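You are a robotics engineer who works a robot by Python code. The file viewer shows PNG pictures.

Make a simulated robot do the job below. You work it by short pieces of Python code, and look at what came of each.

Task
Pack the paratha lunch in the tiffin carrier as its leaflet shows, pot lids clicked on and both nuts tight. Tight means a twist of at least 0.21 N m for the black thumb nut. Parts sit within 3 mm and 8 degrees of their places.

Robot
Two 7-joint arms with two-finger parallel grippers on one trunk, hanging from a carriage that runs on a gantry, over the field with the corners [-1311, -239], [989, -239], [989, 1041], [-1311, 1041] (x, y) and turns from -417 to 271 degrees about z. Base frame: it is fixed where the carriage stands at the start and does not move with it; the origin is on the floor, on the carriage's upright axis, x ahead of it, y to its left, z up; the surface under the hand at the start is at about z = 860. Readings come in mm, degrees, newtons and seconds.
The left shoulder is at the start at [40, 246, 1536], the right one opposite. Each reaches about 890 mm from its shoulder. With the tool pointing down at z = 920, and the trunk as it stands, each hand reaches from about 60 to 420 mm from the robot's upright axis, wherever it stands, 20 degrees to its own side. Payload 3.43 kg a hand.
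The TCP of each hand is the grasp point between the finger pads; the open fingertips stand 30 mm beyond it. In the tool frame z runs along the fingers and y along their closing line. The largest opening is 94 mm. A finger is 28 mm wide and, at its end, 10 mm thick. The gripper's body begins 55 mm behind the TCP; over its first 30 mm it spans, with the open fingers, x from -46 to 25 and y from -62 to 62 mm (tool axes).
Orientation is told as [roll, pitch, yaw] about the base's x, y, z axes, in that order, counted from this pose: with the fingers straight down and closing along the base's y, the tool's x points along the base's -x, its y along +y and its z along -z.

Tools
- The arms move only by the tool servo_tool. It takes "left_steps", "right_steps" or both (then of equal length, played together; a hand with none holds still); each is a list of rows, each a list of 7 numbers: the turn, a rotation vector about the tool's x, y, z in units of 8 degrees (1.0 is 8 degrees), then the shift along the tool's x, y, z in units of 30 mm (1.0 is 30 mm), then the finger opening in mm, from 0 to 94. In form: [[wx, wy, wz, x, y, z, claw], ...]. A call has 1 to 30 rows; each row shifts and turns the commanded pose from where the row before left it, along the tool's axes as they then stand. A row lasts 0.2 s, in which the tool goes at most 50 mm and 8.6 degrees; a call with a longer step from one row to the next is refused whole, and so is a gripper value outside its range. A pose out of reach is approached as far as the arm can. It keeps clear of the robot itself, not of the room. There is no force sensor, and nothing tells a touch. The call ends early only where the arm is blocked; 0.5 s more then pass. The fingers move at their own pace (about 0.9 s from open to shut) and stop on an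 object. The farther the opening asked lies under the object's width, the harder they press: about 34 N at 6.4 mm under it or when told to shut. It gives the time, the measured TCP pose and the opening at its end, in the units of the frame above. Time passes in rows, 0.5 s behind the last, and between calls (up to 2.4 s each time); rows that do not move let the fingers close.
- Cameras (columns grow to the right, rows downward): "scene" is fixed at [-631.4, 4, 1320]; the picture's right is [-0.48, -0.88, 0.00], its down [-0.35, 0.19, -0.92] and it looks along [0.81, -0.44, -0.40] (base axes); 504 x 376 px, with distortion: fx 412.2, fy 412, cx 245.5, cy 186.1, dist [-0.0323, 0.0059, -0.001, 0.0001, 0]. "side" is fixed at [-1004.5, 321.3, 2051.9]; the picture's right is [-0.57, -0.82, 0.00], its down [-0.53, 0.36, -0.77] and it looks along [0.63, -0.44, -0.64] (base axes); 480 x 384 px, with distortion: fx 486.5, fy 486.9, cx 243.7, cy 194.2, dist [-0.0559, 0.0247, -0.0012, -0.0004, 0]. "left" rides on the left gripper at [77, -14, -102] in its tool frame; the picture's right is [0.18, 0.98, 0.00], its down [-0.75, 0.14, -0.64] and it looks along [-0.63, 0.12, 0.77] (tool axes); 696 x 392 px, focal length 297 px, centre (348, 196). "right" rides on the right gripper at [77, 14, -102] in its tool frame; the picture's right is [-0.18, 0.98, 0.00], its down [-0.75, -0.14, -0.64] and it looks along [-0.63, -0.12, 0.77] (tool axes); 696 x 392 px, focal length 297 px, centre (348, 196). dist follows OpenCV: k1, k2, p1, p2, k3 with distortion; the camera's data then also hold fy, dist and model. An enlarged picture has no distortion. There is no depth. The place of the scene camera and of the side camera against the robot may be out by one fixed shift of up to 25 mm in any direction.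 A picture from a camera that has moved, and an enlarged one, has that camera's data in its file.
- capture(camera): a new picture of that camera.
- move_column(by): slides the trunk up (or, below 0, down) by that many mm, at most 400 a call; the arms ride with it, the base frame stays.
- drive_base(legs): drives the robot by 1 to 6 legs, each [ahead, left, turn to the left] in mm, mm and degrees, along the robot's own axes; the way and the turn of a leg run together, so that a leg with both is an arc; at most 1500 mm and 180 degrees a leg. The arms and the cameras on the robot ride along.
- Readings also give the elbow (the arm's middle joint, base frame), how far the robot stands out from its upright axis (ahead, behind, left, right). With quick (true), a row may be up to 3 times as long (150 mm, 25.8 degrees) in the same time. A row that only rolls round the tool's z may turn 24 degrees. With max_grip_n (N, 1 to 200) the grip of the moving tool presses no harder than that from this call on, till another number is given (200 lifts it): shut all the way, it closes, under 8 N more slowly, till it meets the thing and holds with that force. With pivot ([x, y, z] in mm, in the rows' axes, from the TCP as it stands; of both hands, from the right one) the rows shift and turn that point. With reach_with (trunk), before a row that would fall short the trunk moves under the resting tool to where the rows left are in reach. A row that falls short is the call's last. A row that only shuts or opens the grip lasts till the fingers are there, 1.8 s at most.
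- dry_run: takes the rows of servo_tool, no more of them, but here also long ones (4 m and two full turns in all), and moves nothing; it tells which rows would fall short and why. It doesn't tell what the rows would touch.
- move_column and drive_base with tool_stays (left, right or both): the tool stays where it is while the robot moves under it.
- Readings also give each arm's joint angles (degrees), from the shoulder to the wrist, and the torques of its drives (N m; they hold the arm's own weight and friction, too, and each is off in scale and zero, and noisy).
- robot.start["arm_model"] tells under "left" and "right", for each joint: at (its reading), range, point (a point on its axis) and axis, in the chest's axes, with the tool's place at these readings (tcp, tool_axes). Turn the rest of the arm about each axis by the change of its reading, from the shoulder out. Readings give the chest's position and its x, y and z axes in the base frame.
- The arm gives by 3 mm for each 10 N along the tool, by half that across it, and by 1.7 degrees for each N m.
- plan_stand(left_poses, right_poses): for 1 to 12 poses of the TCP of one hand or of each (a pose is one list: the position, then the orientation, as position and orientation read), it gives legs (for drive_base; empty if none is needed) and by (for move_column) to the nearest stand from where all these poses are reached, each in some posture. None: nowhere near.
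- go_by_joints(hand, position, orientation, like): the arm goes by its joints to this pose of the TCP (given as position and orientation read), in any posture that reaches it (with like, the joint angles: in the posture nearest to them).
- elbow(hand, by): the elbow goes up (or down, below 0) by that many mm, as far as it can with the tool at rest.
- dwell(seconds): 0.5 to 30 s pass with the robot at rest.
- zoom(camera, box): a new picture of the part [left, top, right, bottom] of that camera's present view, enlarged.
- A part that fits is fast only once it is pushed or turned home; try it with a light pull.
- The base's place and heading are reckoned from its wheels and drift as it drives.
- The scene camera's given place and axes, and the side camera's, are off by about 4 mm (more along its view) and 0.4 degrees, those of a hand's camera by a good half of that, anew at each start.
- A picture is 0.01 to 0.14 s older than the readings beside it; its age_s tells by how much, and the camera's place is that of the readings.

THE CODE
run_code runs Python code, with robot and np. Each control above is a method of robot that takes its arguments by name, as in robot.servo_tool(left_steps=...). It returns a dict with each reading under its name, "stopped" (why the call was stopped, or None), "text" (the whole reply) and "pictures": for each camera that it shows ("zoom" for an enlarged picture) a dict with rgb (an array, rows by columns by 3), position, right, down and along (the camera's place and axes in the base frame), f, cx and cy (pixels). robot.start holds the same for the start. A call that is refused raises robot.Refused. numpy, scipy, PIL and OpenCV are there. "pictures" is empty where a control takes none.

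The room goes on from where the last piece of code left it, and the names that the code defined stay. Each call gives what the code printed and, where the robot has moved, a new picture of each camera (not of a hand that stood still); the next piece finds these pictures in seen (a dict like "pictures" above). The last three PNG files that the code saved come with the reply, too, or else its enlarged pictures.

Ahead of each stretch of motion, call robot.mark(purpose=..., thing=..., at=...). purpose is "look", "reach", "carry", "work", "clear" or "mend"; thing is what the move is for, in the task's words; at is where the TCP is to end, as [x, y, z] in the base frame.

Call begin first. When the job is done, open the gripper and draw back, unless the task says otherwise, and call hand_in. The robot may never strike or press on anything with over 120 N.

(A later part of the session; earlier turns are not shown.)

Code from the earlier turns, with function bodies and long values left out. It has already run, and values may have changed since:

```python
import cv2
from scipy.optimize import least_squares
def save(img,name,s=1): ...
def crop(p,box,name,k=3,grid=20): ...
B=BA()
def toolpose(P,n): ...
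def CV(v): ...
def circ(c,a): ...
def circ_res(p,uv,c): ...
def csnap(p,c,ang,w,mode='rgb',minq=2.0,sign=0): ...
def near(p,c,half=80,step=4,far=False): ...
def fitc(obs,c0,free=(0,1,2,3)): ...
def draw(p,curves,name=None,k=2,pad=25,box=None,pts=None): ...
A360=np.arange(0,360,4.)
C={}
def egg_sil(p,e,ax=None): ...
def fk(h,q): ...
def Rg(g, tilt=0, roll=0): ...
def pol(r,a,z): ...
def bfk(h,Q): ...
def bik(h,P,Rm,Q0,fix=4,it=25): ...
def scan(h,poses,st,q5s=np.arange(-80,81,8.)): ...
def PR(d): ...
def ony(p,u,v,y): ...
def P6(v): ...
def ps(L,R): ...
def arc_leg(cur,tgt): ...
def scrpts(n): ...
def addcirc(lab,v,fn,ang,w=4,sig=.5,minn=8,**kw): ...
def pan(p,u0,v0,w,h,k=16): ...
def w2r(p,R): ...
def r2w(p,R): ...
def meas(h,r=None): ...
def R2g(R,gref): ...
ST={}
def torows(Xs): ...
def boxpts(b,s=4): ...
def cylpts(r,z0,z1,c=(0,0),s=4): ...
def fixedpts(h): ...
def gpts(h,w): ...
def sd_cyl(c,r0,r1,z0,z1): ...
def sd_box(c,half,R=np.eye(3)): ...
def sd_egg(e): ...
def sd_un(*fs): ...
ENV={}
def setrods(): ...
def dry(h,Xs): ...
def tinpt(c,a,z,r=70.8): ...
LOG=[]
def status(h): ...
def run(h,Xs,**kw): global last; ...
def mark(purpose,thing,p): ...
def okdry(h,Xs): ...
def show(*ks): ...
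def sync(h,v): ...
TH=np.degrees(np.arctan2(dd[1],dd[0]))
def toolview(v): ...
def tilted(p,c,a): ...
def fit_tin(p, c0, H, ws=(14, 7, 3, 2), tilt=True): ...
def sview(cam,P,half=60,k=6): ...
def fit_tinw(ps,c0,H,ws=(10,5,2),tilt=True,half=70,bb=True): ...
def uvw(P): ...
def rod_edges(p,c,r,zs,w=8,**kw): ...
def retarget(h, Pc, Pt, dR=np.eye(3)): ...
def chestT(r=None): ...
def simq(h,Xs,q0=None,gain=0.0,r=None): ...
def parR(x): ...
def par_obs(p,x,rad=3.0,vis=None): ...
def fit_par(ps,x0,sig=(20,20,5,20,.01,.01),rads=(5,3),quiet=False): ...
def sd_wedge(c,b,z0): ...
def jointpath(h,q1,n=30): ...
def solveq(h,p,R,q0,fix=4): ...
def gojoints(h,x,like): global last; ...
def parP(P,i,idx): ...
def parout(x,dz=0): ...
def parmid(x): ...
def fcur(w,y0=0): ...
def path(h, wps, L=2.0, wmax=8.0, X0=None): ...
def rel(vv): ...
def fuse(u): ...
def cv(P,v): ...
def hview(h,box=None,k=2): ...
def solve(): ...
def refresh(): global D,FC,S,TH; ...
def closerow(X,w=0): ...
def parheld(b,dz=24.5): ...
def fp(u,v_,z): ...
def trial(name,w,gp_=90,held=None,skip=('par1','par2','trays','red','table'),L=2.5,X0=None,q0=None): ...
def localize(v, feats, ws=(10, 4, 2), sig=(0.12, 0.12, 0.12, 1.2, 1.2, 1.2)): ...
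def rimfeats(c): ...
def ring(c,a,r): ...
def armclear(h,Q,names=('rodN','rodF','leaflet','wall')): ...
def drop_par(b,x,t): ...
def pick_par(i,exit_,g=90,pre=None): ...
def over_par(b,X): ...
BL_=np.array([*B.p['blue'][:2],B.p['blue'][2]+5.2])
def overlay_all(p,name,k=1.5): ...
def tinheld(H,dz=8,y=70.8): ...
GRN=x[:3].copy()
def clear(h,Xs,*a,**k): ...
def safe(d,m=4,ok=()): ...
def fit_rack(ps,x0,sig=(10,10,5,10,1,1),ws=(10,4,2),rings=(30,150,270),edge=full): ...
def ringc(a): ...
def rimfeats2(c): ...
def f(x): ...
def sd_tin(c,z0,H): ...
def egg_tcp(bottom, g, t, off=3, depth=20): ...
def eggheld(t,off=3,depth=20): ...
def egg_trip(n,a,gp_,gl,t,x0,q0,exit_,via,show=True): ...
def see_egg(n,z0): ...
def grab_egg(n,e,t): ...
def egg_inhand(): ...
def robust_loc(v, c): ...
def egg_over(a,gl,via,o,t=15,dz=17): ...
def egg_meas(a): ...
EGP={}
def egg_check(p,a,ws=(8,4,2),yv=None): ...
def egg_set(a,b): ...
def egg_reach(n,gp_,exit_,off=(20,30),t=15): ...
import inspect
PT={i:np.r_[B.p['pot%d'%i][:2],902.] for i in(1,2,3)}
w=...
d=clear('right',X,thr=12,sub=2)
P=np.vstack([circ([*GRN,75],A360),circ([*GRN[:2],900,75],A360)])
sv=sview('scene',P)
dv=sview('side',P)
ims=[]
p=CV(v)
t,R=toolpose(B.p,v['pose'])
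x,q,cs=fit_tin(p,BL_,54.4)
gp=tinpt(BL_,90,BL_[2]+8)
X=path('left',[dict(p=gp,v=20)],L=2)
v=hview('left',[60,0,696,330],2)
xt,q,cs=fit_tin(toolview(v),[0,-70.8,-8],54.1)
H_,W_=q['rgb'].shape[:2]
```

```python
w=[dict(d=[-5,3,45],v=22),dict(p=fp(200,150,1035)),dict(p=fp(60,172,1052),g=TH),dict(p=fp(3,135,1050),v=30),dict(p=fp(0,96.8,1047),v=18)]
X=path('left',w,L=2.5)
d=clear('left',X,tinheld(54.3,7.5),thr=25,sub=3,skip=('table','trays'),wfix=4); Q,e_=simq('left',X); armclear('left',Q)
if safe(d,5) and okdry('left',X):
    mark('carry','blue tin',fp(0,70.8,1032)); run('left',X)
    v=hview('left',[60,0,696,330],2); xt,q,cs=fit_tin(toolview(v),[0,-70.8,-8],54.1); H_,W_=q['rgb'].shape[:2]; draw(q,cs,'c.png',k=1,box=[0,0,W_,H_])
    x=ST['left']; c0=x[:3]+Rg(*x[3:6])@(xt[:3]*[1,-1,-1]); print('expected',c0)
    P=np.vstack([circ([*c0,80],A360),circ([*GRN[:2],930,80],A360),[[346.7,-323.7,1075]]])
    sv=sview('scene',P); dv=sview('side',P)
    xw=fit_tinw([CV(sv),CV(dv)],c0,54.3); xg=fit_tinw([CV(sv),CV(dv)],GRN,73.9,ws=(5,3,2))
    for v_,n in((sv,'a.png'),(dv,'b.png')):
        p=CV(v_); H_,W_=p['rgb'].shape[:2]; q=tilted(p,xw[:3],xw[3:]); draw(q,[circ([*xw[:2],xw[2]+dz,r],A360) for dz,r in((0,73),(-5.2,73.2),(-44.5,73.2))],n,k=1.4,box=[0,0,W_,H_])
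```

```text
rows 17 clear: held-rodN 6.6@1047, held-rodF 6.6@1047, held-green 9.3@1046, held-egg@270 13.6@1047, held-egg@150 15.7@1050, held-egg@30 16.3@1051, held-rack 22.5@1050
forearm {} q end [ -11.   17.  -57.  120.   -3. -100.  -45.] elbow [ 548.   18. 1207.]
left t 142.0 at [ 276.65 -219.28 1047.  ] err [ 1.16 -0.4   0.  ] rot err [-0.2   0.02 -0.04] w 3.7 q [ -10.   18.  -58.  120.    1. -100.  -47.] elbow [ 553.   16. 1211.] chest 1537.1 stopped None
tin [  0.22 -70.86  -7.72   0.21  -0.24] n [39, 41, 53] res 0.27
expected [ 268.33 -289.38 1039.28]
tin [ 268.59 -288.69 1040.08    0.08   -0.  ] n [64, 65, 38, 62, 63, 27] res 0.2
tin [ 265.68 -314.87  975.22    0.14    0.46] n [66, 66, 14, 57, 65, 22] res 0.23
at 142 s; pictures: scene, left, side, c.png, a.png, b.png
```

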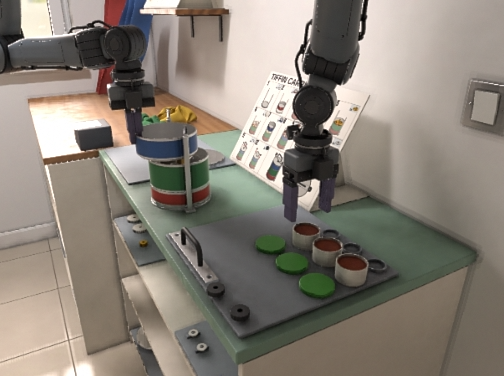

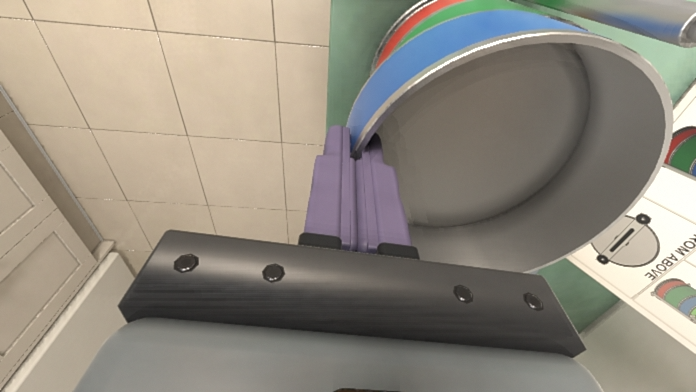

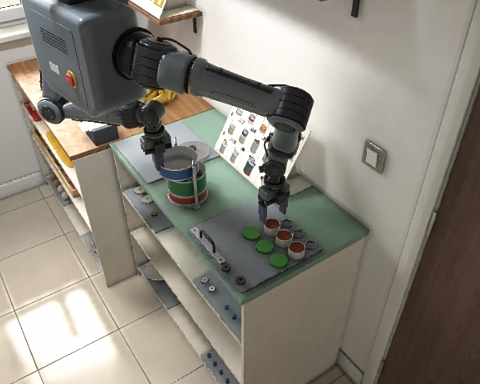

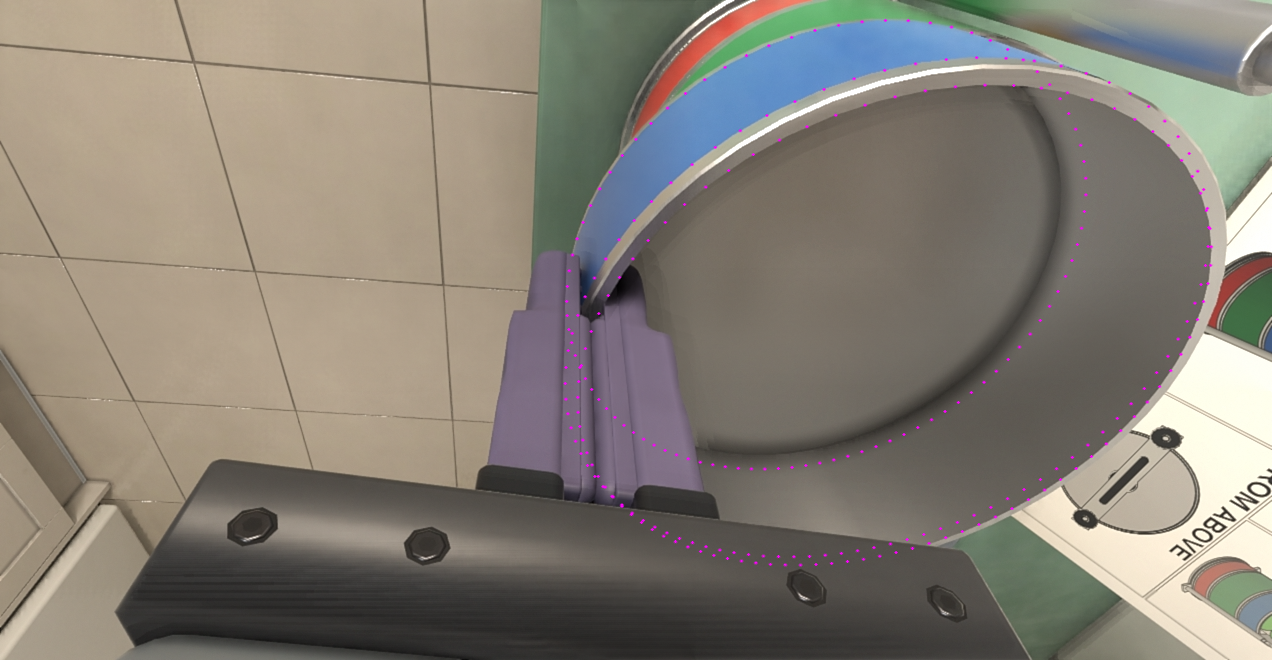

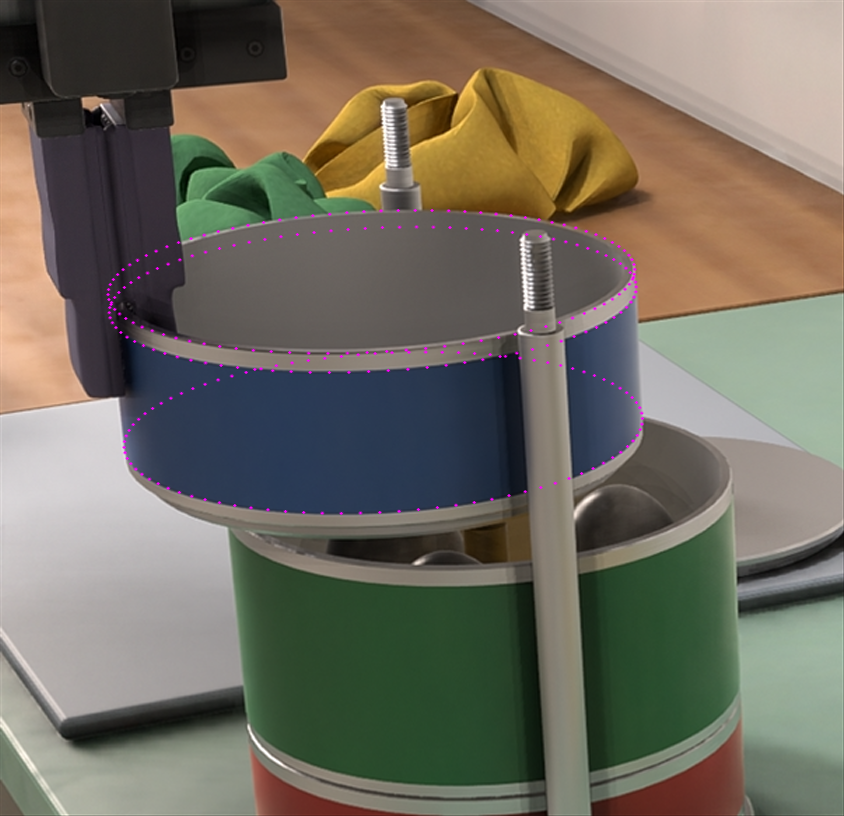

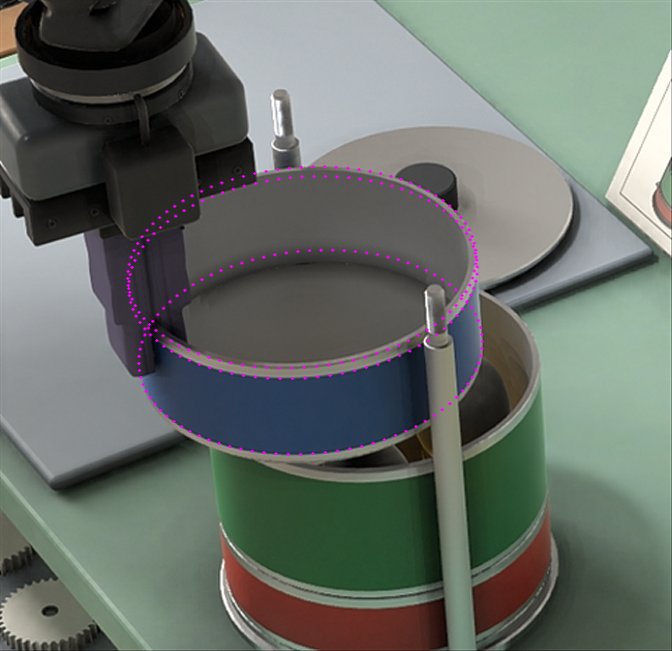

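```python
T=np.array([265.7,-314.95,1024.4]); d=T-xw[:3]
X=path('left',[dict(d=[d[0],d[1],-4],v=12),dict(d=[0,0,d[2]+4-.6],v=5)],L=1.5); print(np.round(X[:,:3]-X[-1,:3],1))
clear('left',X,tinheld(54.3,7.5),thr=8,sub=3,wfix=4)
run('left',X)
sv=sview('scene',P); dv=sview('side',P)
xb=fit_tinw([CV(sv),CV(dv)],T,54.3,ws=(6,3,2)); xg=fit_tinw([CV(sv),CV(dv)],GRN,73.9,ws=(3,2))
for v_,n in((sv,'a.png'),(dv,'b.png')):
    p=CV(v_); H_,W_=p['rgb'].shape[:2]; q=tilted(p,xb[:3],xb[3:]); draw(q,[circ([*xb[:2],xb[2]+dz,r],A360) for dz,r in((0,73),(-5.2,73.2),(-44.5,73.2))],n,k=1.4,box=[0,0,W_,H_])
```

```text
[[ 2.9 26.3 16.3]
 [ 2.5 22.8 15.8]
 [ 1.5 13.7 14.4]
 [ 0.5  4.2 12.7]
 [ 0.   0.1  9.6]
 [ 0.  -0.   5.3]
 [ 0.  -0.   1.5]
 [ 0.   0.   0. ]]
rows 7 clear: held-green -0.6@1031, held-rodN 2.4@1041, held-rodF 2.6@1040
left t 143.6 at [ 273.04 -244.78 1032.6 ] err [0.45 0.36 1.88] rot err [-0.2   0.02 -0.04] w 3.7 q [-10.  14. -55. 115.   0. -98. -50.] elbow [ 534.    6. 1206.] chest 1537.2 stopped None
tin [ 265.48 -315.11 1024.55    0.11    0.11] n [66, 66, 38, 62, 65, 20] res 0.21
tin [ 265.66 -314.89  975.19    0.17    0.47] n [66, 66, 4, 65, 65, 36] res 0.21
at 144 s; pictures: scene, left, side, a.png, b.png
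```

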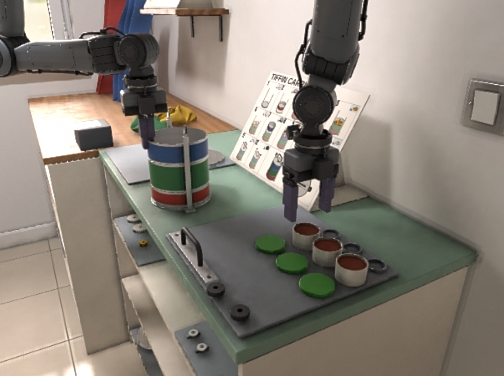

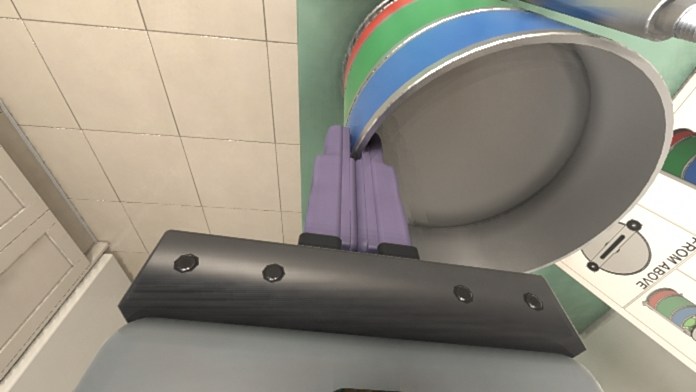

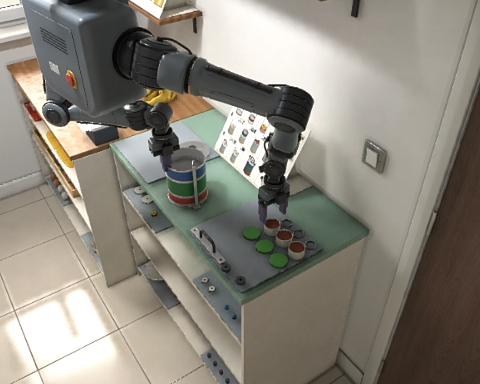

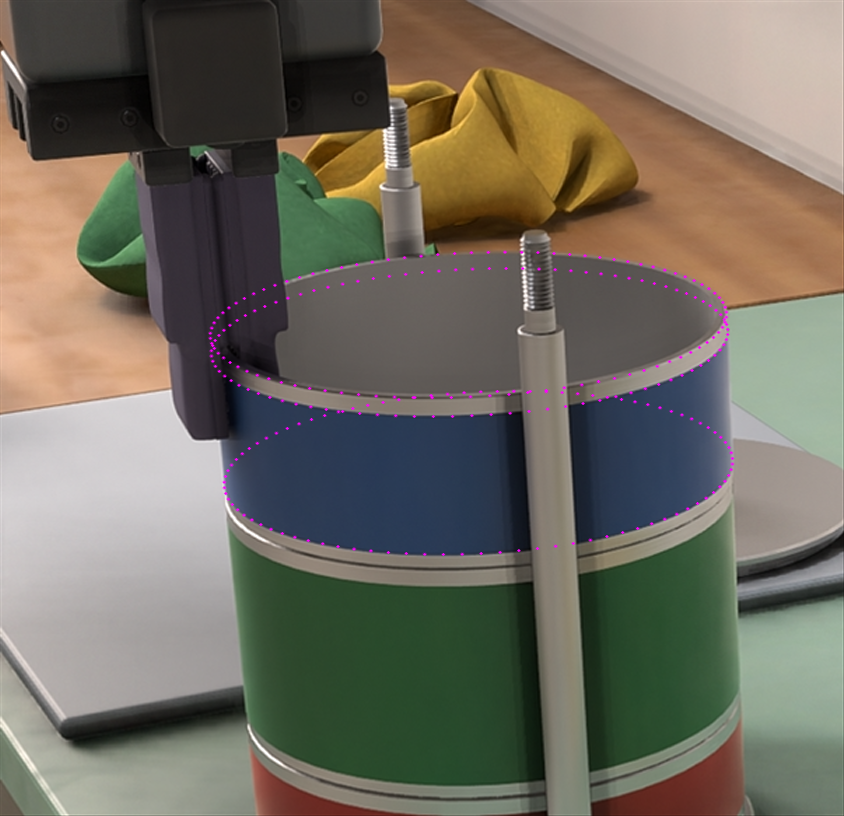

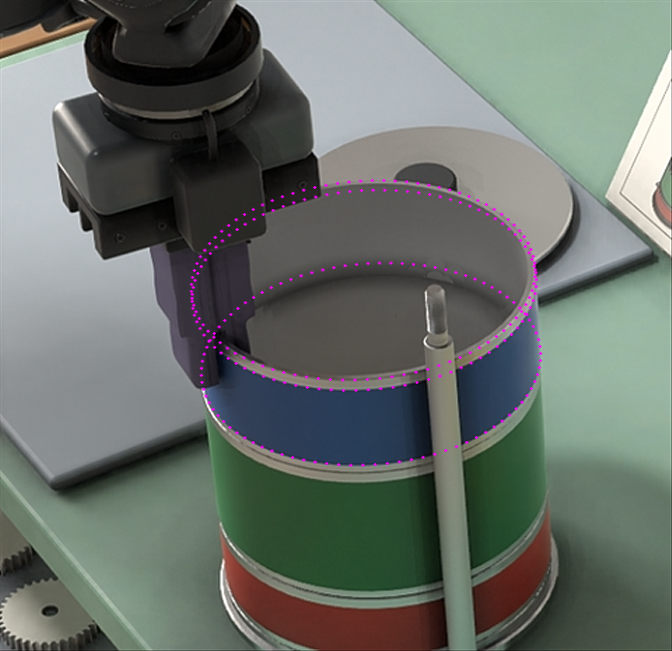

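```python
BLU=np.array([265.55,-315.05,1024.55]); print(B.p['knob'])
KN=np.r_[B.p['knob'][:2],892.]
for g in(0,-30,30):
    w=[dict(w=24,n=2),dict(d=[0,0,52],v=22),dict(p=fp(70,95,1100)),dict(p=fp(190,20,1070),g=g/2,w=50),dict(p=KN+[0,20,110],g=g),dict(p=KN+[0,0,75],v=25)]
    X=path('left',w,L=2.5); d=clear('left',X,thr=30,sub=2); Q,e_=simq('left',X); armclear('left',Q); print(e_.max().round(1),np.round(Q.min(0)),np.round(Q.max(0)),okdry('left',X))
    X2=path('left',[dict(p=KN+[0,0,18]),dict(d=[0,0,60]),dict(p=fp(120,-135,1075)),dict(p=fp(10,-110,1080)),dict(p=fp(0,0,1078)),dict(p=fp(0,0,1063))],X0=X[-1]); Q2,e_=simq('left',X2,Q[-1]); armclear('left',Q2); print('  carry',e_.max().round(1),np.round(Q2.min(0)),np.round(Q2.max(0)))
    c,Rch=chestT(); t,R,pts,axs=fk('left',Q[-1]); print(np.round(pts@Rch.T+c))
```

```text
[ 488.15 -462.68  892.04]
rows 17 clear: tip-green 25.5@1031
forearm {} q end [  5.  -1. -10.  83.   7. -88. -97.] elbow [ 480. -104. 1203.]
0.3 [ -20.   -1.  -55.   83.    0. -106.  -97.] [  5.  18. -10. 131.   9. -88. -50.] True
forearm {} q end [  -1.    8.  -55.  111.   15. -104.  -60.] elbow [ 504.  -51. 1198.]
  carry 0.2 [  -1.   -2.  -55.   76.    7. -106.  -97.] [  8.   8.  -9. 111.  15. -82. -60.]
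[[ 410.  -55. 1537.]
 [ 482.  -42. 1537.]
 [ 481.  -51. 1436.]
 [ 480. -104. 1203.]
 [ 479. -385. 1160.]
 [ 488. -463. 1157.]
 [ 488. -463. 1102.]]
rows 17 clear: tip-green 25.5@1031
forearm {} q end [   5.   -1.   -9.   83.   -1.  -88. -120.] elbow [ 483. -103. 1202.]
0.4 [ -21.   -1.  -55.   83.   -1. -106. -120.] [  5.  18.  -9. 131.   6. -88. -50.] True
forearm {} q end [  -3.    6.  -51.  111.    7. -104.  -85.] elbow [ 496.  -41. 1197.]
  carry 0.2 [  -3.   -4.  -51.   76.   -1. -106. -120.] [  7.   6.  -9. 111.   7. -82. -85.]
[[ 410.  -55. 1537.]
 [ 482.  -42. 1537.]
 [ 482.  -51. 1436.]
 [ 483. -103. 1202.]
 [ 488. -385. 1160.]
 [ 488. -463. 1157.]
 [ 488. -463. 1102.]]
rows 17 clear: tip-green 25.5@1031
forearm {} q end [  5.  -2. -11.  82.  15. -88. -74.] elbow [ 477. -105. 1203.]
0.3 [ -20.   -2.  -55.   82.    0. -106.  -75.] [  5.  18. -11. 131.  16. -88. -50.] True
forearm {} q end [   1.    9.  -58.  110.   23. -104.  -34.] elbow [ 511.  -61. 1199.]
  carry 0.2 [   1.   -3.  -58.   76.   14. -107.  -74.] [ 10.   9. -10. 110.  23. -82. -34.]
[[ 410.  -55. 1537.]
 [ 482.  -42. 1537.]
 [ 480.  -52. 1436.]
 [ 477. -105. 1203.]
 [ 469. -387. 1160.]
 [ 488. -463. 1157.]
 [ 488. -463. 1102.]]
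at 144 s; pictures: scene, side
```

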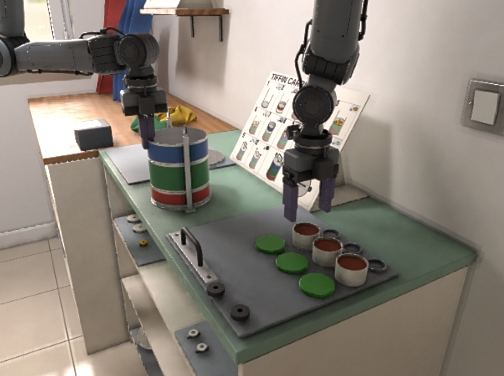

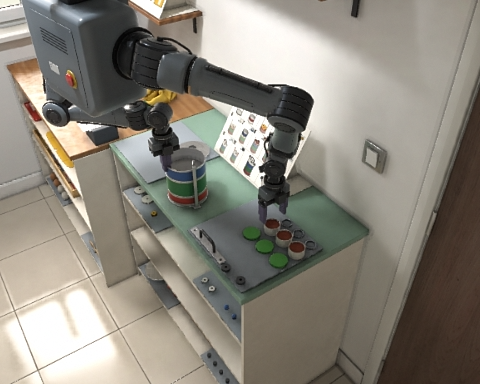

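```python
ENV['blue']=sd_tin(BLU,BLU[2]-54.3,54.3)
w=[dict(d=[0,0,52],v=22),dict(p=fp(70,95,1100)),dict(p=fp(190,20,1070),g=0,w=50),dict(p=KN+[0,20,110]),dict(p=KN+[0,0,75],v=25)]
x0=ST['left'].copy(); x1=x0.copy(); x1[6]=24
X=np.vstack([x0,x1,path('left',w,L=2.5,X0=x1)[1:]]); print(X[:,6]); clear('left',X[1:],thr=15)
mark('clear','blue tin',KN+[0,0,75]); run('left',X)
sv=sview('scene',P); dv=sview('side',P)
xb=fit_tinw([CV(sv),CV(dv)],BLU,54.3,ws=(6,3,2))
v=hview('right',[150,0,520,270],3); p=CV(v); t,R=toolpose(B.p,v['pose']); print(t-ST['right'][:3])
H_,W_=p['rgb'].shape[:2]
draw(p,[circ([*PT[i],27.5],A360) for i in(1,2)]+[circ([*PT[1][:2],866.7,27.5],A360),circ([*C['lid1'][:2],876,29.5],A360)],'a.png',k=1.2,box=[0,0,W_,H_])
Pq=np.array([[-78,-452,902],[-210,-452,866],[-54,-350,866],[-203,-350,866],[-210,-490,902]]); s2=sview('scene',Pq); p2=CV(s2); H_,W_=p2['rgb'].shape[:2]; save(crop(p2,[0,0,W_,H_],None,1.6),'b.png')
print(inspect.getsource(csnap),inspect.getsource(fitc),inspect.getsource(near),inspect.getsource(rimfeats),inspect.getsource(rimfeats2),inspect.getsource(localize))
```

```text
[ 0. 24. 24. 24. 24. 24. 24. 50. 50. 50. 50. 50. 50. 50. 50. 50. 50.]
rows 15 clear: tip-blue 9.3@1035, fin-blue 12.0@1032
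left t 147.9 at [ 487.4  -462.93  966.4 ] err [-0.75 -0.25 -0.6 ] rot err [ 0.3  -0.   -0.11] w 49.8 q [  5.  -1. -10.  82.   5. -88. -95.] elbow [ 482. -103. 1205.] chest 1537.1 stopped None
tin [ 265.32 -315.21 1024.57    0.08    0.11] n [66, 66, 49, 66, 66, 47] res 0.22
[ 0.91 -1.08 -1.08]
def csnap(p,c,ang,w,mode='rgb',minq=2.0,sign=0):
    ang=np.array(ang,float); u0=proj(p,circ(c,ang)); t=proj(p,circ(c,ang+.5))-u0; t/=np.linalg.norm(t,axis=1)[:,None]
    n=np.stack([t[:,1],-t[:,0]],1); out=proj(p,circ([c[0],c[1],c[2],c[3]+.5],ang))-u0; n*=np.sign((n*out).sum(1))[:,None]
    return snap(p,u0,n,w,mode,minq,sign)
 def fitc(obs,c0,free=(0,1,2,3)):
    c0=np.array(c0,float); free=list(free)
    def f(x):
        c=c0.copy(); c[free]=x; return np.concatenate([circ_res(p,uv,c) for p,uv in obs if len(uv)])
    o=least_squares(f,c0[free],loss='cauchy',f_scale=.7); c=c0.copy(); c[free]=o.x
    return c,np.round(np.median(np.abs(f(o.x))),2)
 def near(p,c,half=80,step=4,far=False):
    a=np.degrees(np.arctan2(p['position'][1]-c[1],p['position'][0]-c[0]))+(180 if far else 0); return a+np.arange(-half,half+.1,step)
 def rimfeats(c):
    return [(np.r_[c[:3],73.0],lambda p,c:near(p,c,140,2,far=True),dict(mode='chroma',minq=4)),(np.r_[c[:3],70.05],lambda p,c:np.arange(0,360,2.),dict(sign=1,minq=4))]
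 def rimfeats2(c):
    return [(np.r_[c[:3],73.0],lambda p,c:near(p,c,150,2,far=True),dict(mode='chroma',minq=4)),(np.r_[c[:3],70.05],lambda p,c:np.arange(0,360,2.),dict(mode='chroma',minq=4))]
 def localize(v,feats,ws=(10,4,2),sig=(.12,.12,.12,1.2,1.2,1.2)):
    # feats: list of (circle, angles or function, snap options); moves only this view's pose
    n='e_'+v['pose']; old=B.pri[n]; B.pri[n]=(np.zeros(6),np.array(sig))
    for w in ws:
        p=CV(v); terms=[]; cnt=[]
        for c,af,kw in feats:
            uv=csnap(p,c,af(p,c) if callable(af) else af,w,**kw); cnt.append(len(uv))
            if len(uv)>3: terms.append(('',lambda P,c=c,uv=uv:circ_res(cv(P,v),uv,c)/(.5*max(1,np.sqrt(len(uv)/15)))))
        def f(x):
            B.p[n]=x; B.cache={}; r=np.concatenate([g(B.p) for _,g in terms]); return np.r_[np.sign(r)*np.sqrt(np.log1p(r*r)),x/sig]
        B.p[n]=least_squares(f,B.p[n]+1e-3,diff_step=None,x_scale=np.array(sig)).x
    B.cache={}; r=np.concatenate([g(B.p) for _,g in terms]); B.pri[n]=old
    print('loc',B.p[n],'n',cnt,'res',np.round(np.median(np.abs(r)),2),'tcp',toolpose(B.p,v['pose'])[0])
at 148 s; pictures: scene, left, side, a.png, b.png
```

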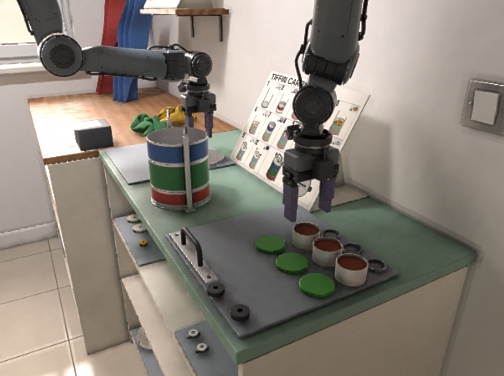

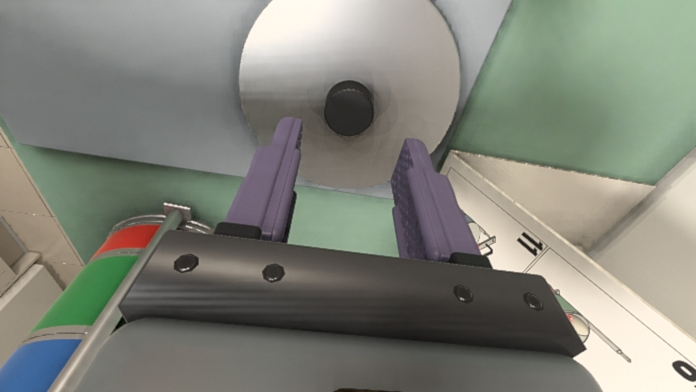

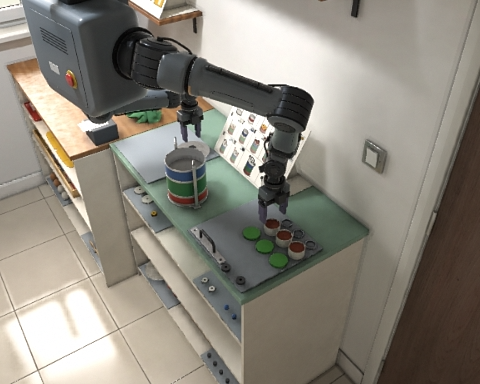

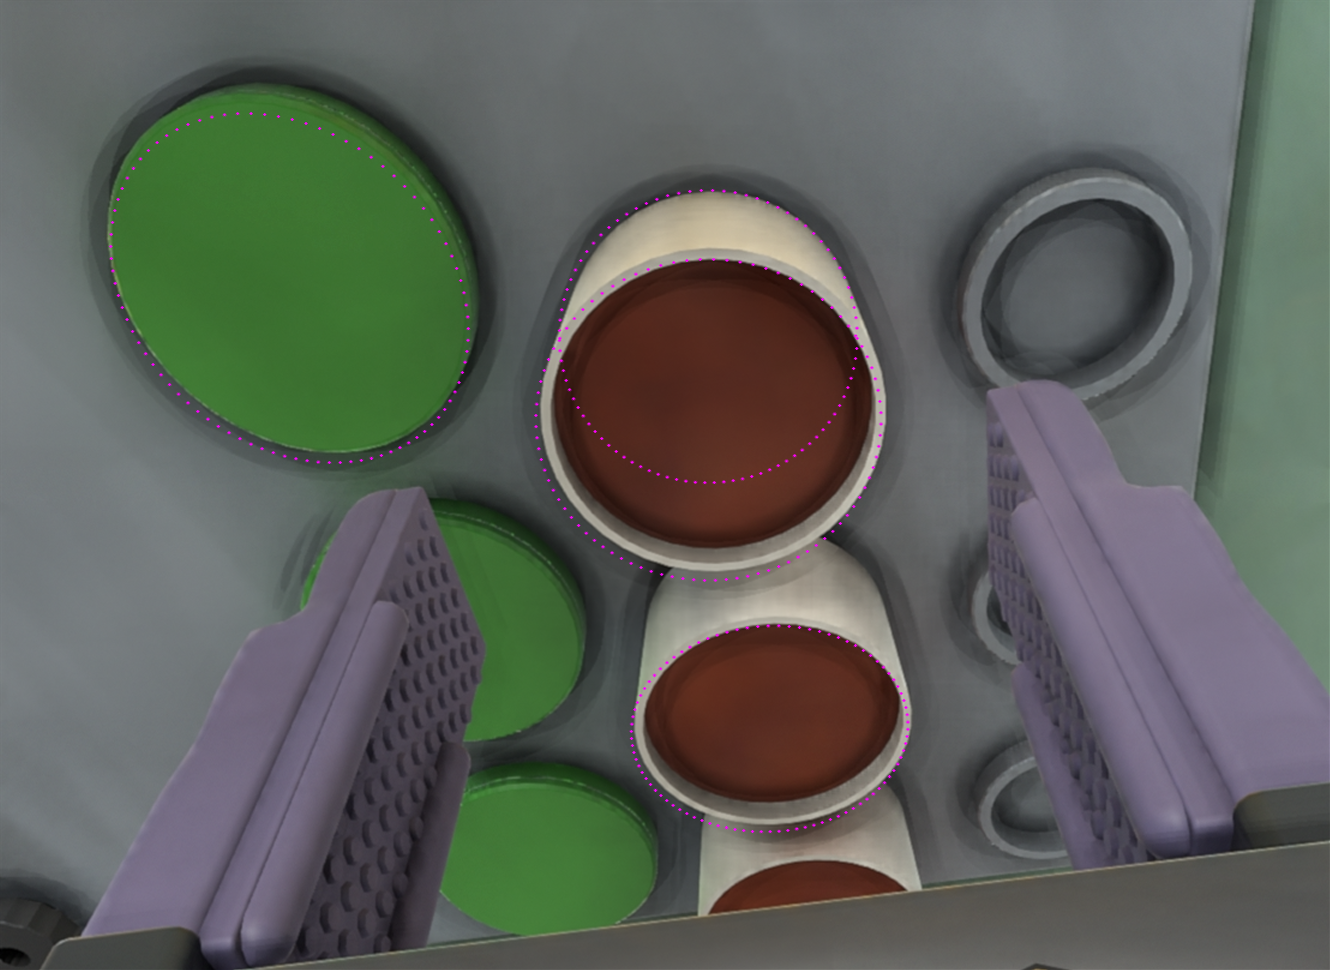

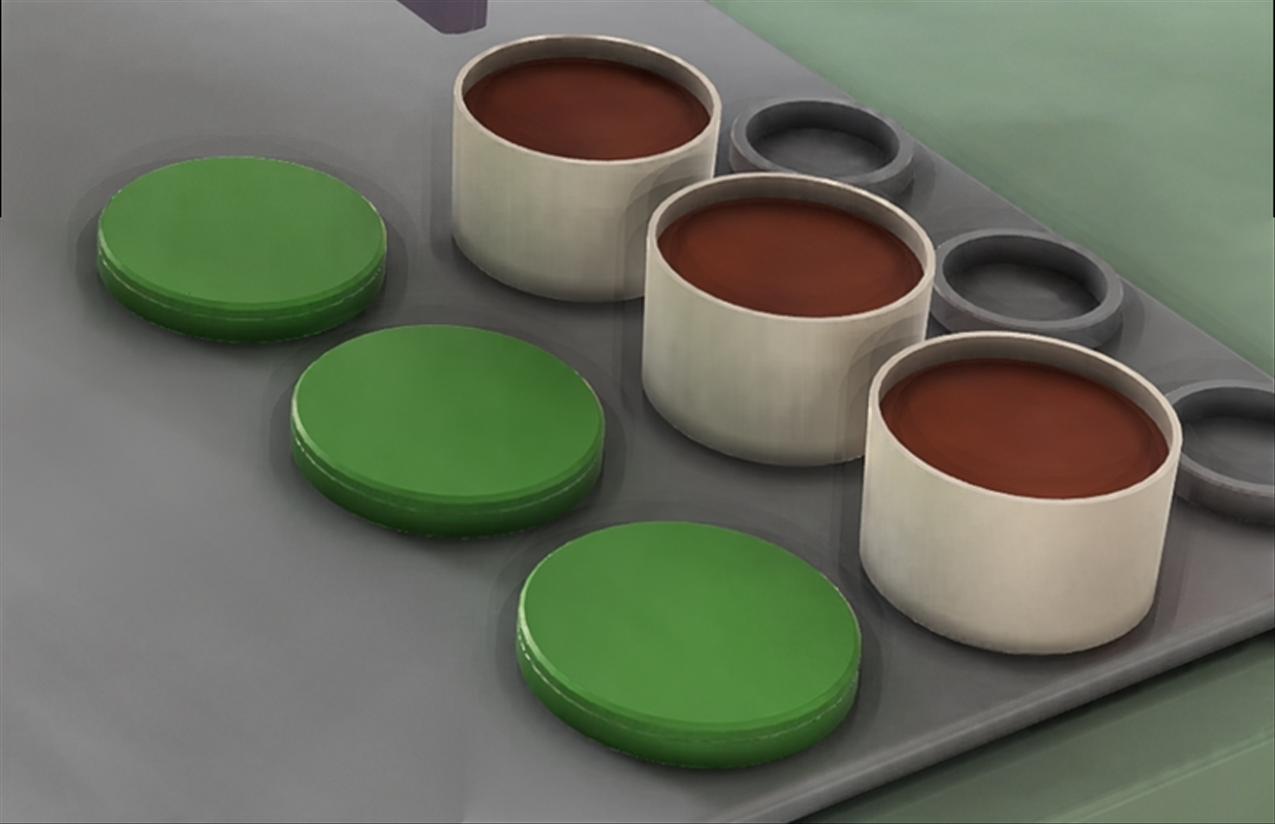

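```python
BLU=np.array([265.4,-315.15,1024.55]); ENV['blue']=sd_tin(BLU,BLU[2]-54.3,54.3)
d2=sview('side',Pq); ps=[CV(s2),CV(d2)]
def fitm(views,x0,curves,ws=(8,4,2),free=None,pri=None,fs=.5):
    # curves: list of (function x->circle, angle function, snap options, weight)
    x=np.array(x0,float); free=list(range(len(x))) if free is None else list(free)
    for w in ws:
        ob=[(p,cf,wt,csnap(p,cf(x),af(p,cf(x)),w,**kw)) for p in views for cf,af,kw,wt in curves]
        def f(y):
            z=x.copy(); z[free]=y; return np.concatenate([circ_res(p,uv,cf(z))*wt for p,cf,wt,uv in ob if len(uv)]+([] if pri is None else [(z-x0)/pri]))
        x[free]=least_squares(f,x[free],loss='cauchy',f_scale=fs).x
    return x,np.round(np.median(np.abs(f(x[free]))),2),[len(o[3]) for o in ob],ob
for i in(1,2,3):
    x,r,n,ob=fitm(ps,[*PT[i],27.5,25.9,35],[(lambda x:[x[0],x[1],x[2],x[3]],lambda p,c:near(p,c,110,3,far=True),dict(sign=-1,minq=3),1),(lambda x:[x[0],x[1],x[2],x[4]],lambda p,c:near(p,c,70,3),dict(mode='chroma',minq=5),1),(lambda x:[x[0],x[1],x[2]-x[5],x[3]],lambda p,c:near(p,c,60,3),dict(sign=-1,minq=3),1)],ws=(7,4,2))
    print('pot',i,x,r,n)
for i in(1,2,3):
    x,r,n,ob=fitm(ps,[*C['lid%d'%i][:2],876,29.2,29.5,9.3],[(lambda x:[x[0],x[1],x[2],x[3]],lambda p,c:near(p,c,80,3,far=True),dict(mode='chroma',minq=5),1),(lambda x:[x[0],x[1],x[2]-x[5],x[4]],lambda p,c:near(p,c,80,3),dict(mode='chroma',minq=5),1)],ws=(7,4,2),pri=np.array([9,9,9,.3,.3,9]))
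    print('lid',i,x,r,n)
p=CV(v)
x,r,n,ob=fitm([p],[*PT[1],27.5,25.9,35],[(lambda x:[x[0],x[1],x[2],x[3]],lambda p,c:near(p,c,110,3,far=True),dict(sign=-1,minq=3),1),(lambda x:[x[0],x[1],x[2],x[4]],lambda p,c:near(p,c,90,3),dict(mode='chroma',minq=5),1),(lambda x:[x[0],x[1],x[2]-x[5],x[3]],lambda p,c:near(p,c,60,3),dict(sign=-1,minq=3),1)],ws=(14,6,2),free=(0,1,2,4,5)); print('hand',x,r,n, t)
```

```text
pot 1 [ -77.39 -453.64  900.97   27.51   25.71   32.22] 0.25 [70, 47, 32, 59, 47, 34]
pot 2 [-143.61 -453.73  901.08   27.5    25.73   32.12] 0.22 [72, 47, 35, 71, 47, 37]
pot 3 [-209.66 -453.94  900.96   27.51   25.75   31.67] 0.22 [71, 47, 41, 71, 47, 41]
lid 1 [ -52.95 -385.03  875.96   29.27   29.9     8.09] 0.23 [54, 53, 54, 53]
lid 2 [-127.6  -385.45  875.78   29.19   29.95    8.32] 0.25 [53, 54, 54, 51]
lid 3 [-202.64 -385.83  875.61   29.14   30.06    8.31] 0.25 [54, 54, 54, 54]
hand [ -77.07 -453.99  901.05   27.5    25.66   28.  ] 0.21 [74, 53, 26] [ -77.34 -454.1   962.92]
at 148 s; pictures: 570_zoom.png, 571_zoom.png
```

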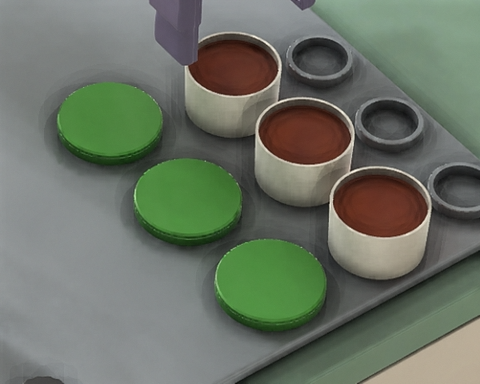

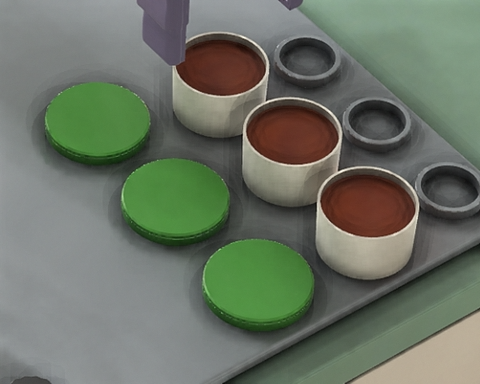

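```python
PT={1:np.array([-77.4,-453.65,901.]),2:np.array([-143.6,-453.75,901.]),3:np.array([-209.7,-453.9,901.])}
LD={1:np.array([-52.95,-385.05,875.8]),2:np.array([-127.6,-385.45,875.8]),3:np.array([-202.6,-385.8,875.8])}
for i in(1,2,3): ENV['pot%d'%i]=sd_cyl(PT[i],0,27.5,866,901); ENV['lid%d'%i]=sd_cyl(LD[i],0,30,866,875.8)
def fit_pot(p,c0,ws=(12,5,2),held=False,free=(0,1,2),pri=None):
    if held: cs=[(lambda x:[*x[:3],27.5],lambda p,c:near(p,c,48,2,far=True),dict(minq=3),1),(lambda x:[*x[:3],25.68],lambda p,c:near(p,c,100,2),dict(mode='chroma',minq=5),1)]
    else: cs=[(lambda x:[*x[:3],27.5],lambda p,c:near(p,c,110,3,far=True),dict(sign=-1,minq=3),1),(lambda x:[*x[:3],25.68],lambda p,c:near(p,c,90,3),dict(mode='chroma',minq=5),1)]
    x,r,n,ob=fitm([p],c0,cs,ws=ws,free=free,pri=pri); print('pot',x,'res',r,n); return x
def pot_inhand(name='a.png'):
    v=hview('right',[220,30,480,240],3); q=toolview(v); o=fit_pot(q,np.array([0,0,-18.]),held=True); H_,W_=q['rgb'].shape[:2]
    if name: draw(q,[circ([*o,27.5],A360),circ([*o,25.68],A360)],name,k=1.2,box=[0,0,W_,H_])
    return o*[1,-1,-1]
def grab_pot(i,c,t):
    x=ST['right']; x[:3]+=.5*(t-(c-PT[i])-x[:3]); gp=x[:3]+(c+[0,0,18]-t)
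    X=path('right',[dict(p=gp,v=16)],L=2); clear('right',X,thr=12)
    mark('reach','pot',gp); run('right',closerow(X),max_grip_n=12); del ENV['pot%d'%i]
    return pot_inhand()
c=fit_pot(p,PT[1]); o=grab_pot(1,c,t)
```

```text
pot [ -77.1  -453.99  901.01] res 0.23 [74, 53]
rows 5 clear: tip-pot1 8.1@920
right t 150.9 at [ -77.   -452.61  920.4 ] err [0.71 0.66 0.86] rot err [ 0.1   0.2  -0.11] w 54.3 q [  64.   52. -124.   88.  -34.  -13. -136.] elbow [-214. -366. 1422.] chest 1537.1 stopped None
pot [ -0.06   0.02 -17.99] res 0.21 [49, 76]
at 151 s; pictures: scene, right, side, a.png
```

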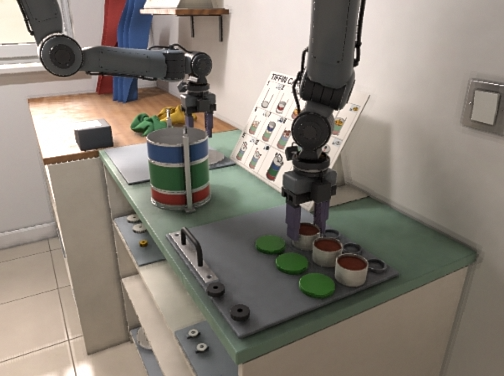

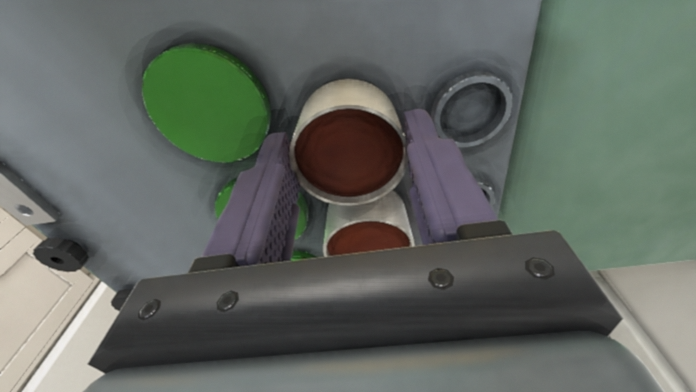

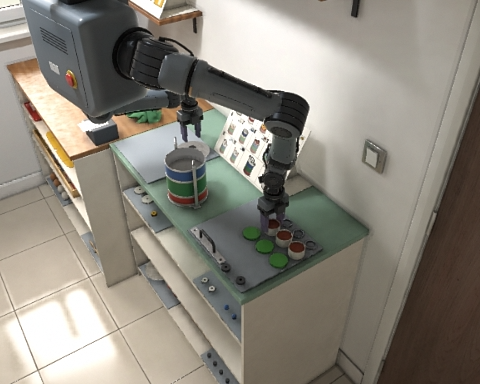

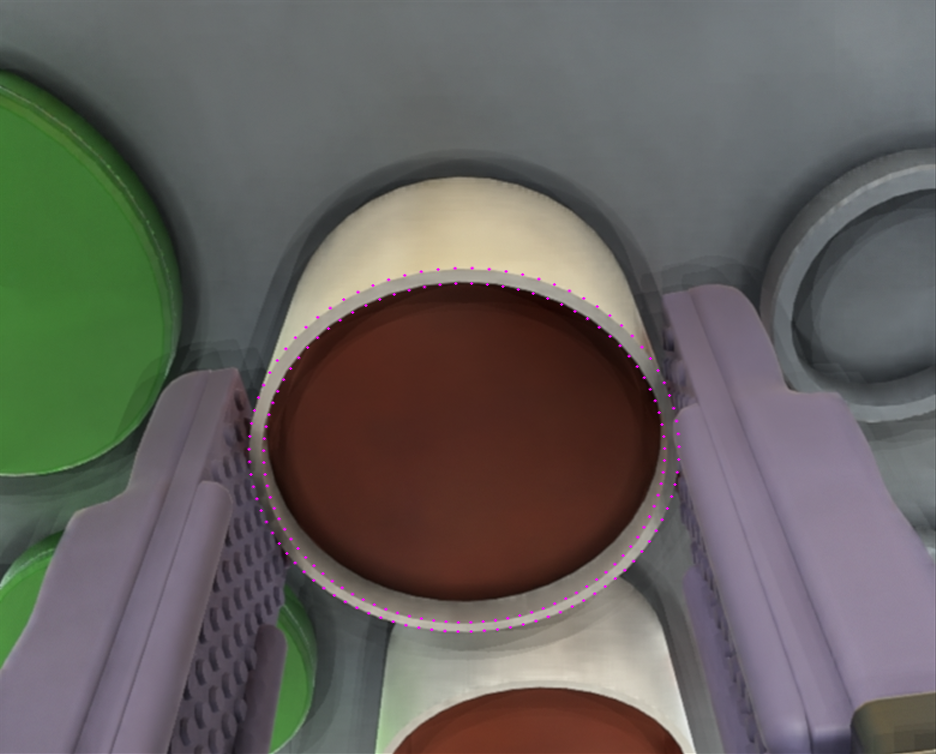

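```python
def potc(a): return np.r_[BLU[:2]+37.5*np.array([np.cos(np.radians(a+TH)),np.sin(np.radians(a+TH))]),1009.45]
POTH=cylpts(27.5,18,52.2)
def tin_loc(name='b.png',extra=()):
    v=hview('right',[0,0,696,290],2); robust_loc(v,BLU); p=CV(v); t,R=toolpose(B.p,v['pose'])
    H_,W_=p['rgb'].shape[:2]
    if name: draw(p,[circ([*BLU,73],A360),circ([*BLU,70],A360)]+list(extra),name,k=1.1,box=[0,0,W_,H_])
    return p,t,R
def pot_over(a,gl,via,o,dz=14):
    T=potc(a)-Rg(gl)@o
    X=path('right',[dict(d=[0,0,50],v=18)]+via+[dict(p=T+[0,0,72],g=gl,v=28),dict(p=T+[0,0,dz],v=15)],L=3)
    d=clear('right',X,POTH,thr=20,sub=2,skip=('table','trays'),wfix=55); Q,e=simq('right',X); armclear('right',Q)
    if not(safe(d,4) and okdry('right',X)): return
    mark('carry','pot',T); run('right',X)
    o=pot_inhand(); p,t,R=tin_loc(extra=[circ([*potc(k),27.5],A360[::2]) for k in POT]); b=t+R@o; print('pot - place',b-potc(a),'tcp-ST',t-ST['right'][:3]); return b
POT={}
print(pol(37.5,150,0),potc(150))
b=pot_over(150,330+TH,[dict(p=[70,-435,1065],g=345,v=40),dict(p=fp(-25,-85,1100),g=330,v=40)],o)
```

```text
[ 235.06 -293.13    0.  ] [ 235.05 -293.12 1009.45]
rows 22 clear: held-blue 5.1@1064, tip-blue 6.3@1052, held-pot2 11.0@921, fin-rodN 13.3@1044, tip-rodN 13.6@1064, held-green 14.6@1041, held-lid1 15.1@921, tip-lid1 15.6@921, held-rodN 17.0@1094, fin-blue 17.3@1041
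forearm {} q end [  69.   12. -117.  112.  -68.  -30.  -35.] elbow [   8. -442. 1405.]
right t 155.6 at [ 235.23 -293.78 1042.1 ] err [ 0.14 -0.6   0.66] rot err [-0.08  0.06  0.26] w 54.3 q [  73.   10. -120.  113.  -66.  -29.  -33.] elbow [  18. -445. 1420.] chest 1534.7 stopped None
pot [ -0.05  -0.01 -18.01] res 0.04 [49, 75]
loc [ 0.07  0.03  0.   -1.22  1.55  0.29] n [74, 78, 28] res 0.6 tcp [ 234.89 -292.02 1041.68]
pot - place [-0.24  1.12 14.22] tcp-ST [-0.19  1.15  0.24]
at 156 s; pictures: scene, right, side, a.png, b.png
```

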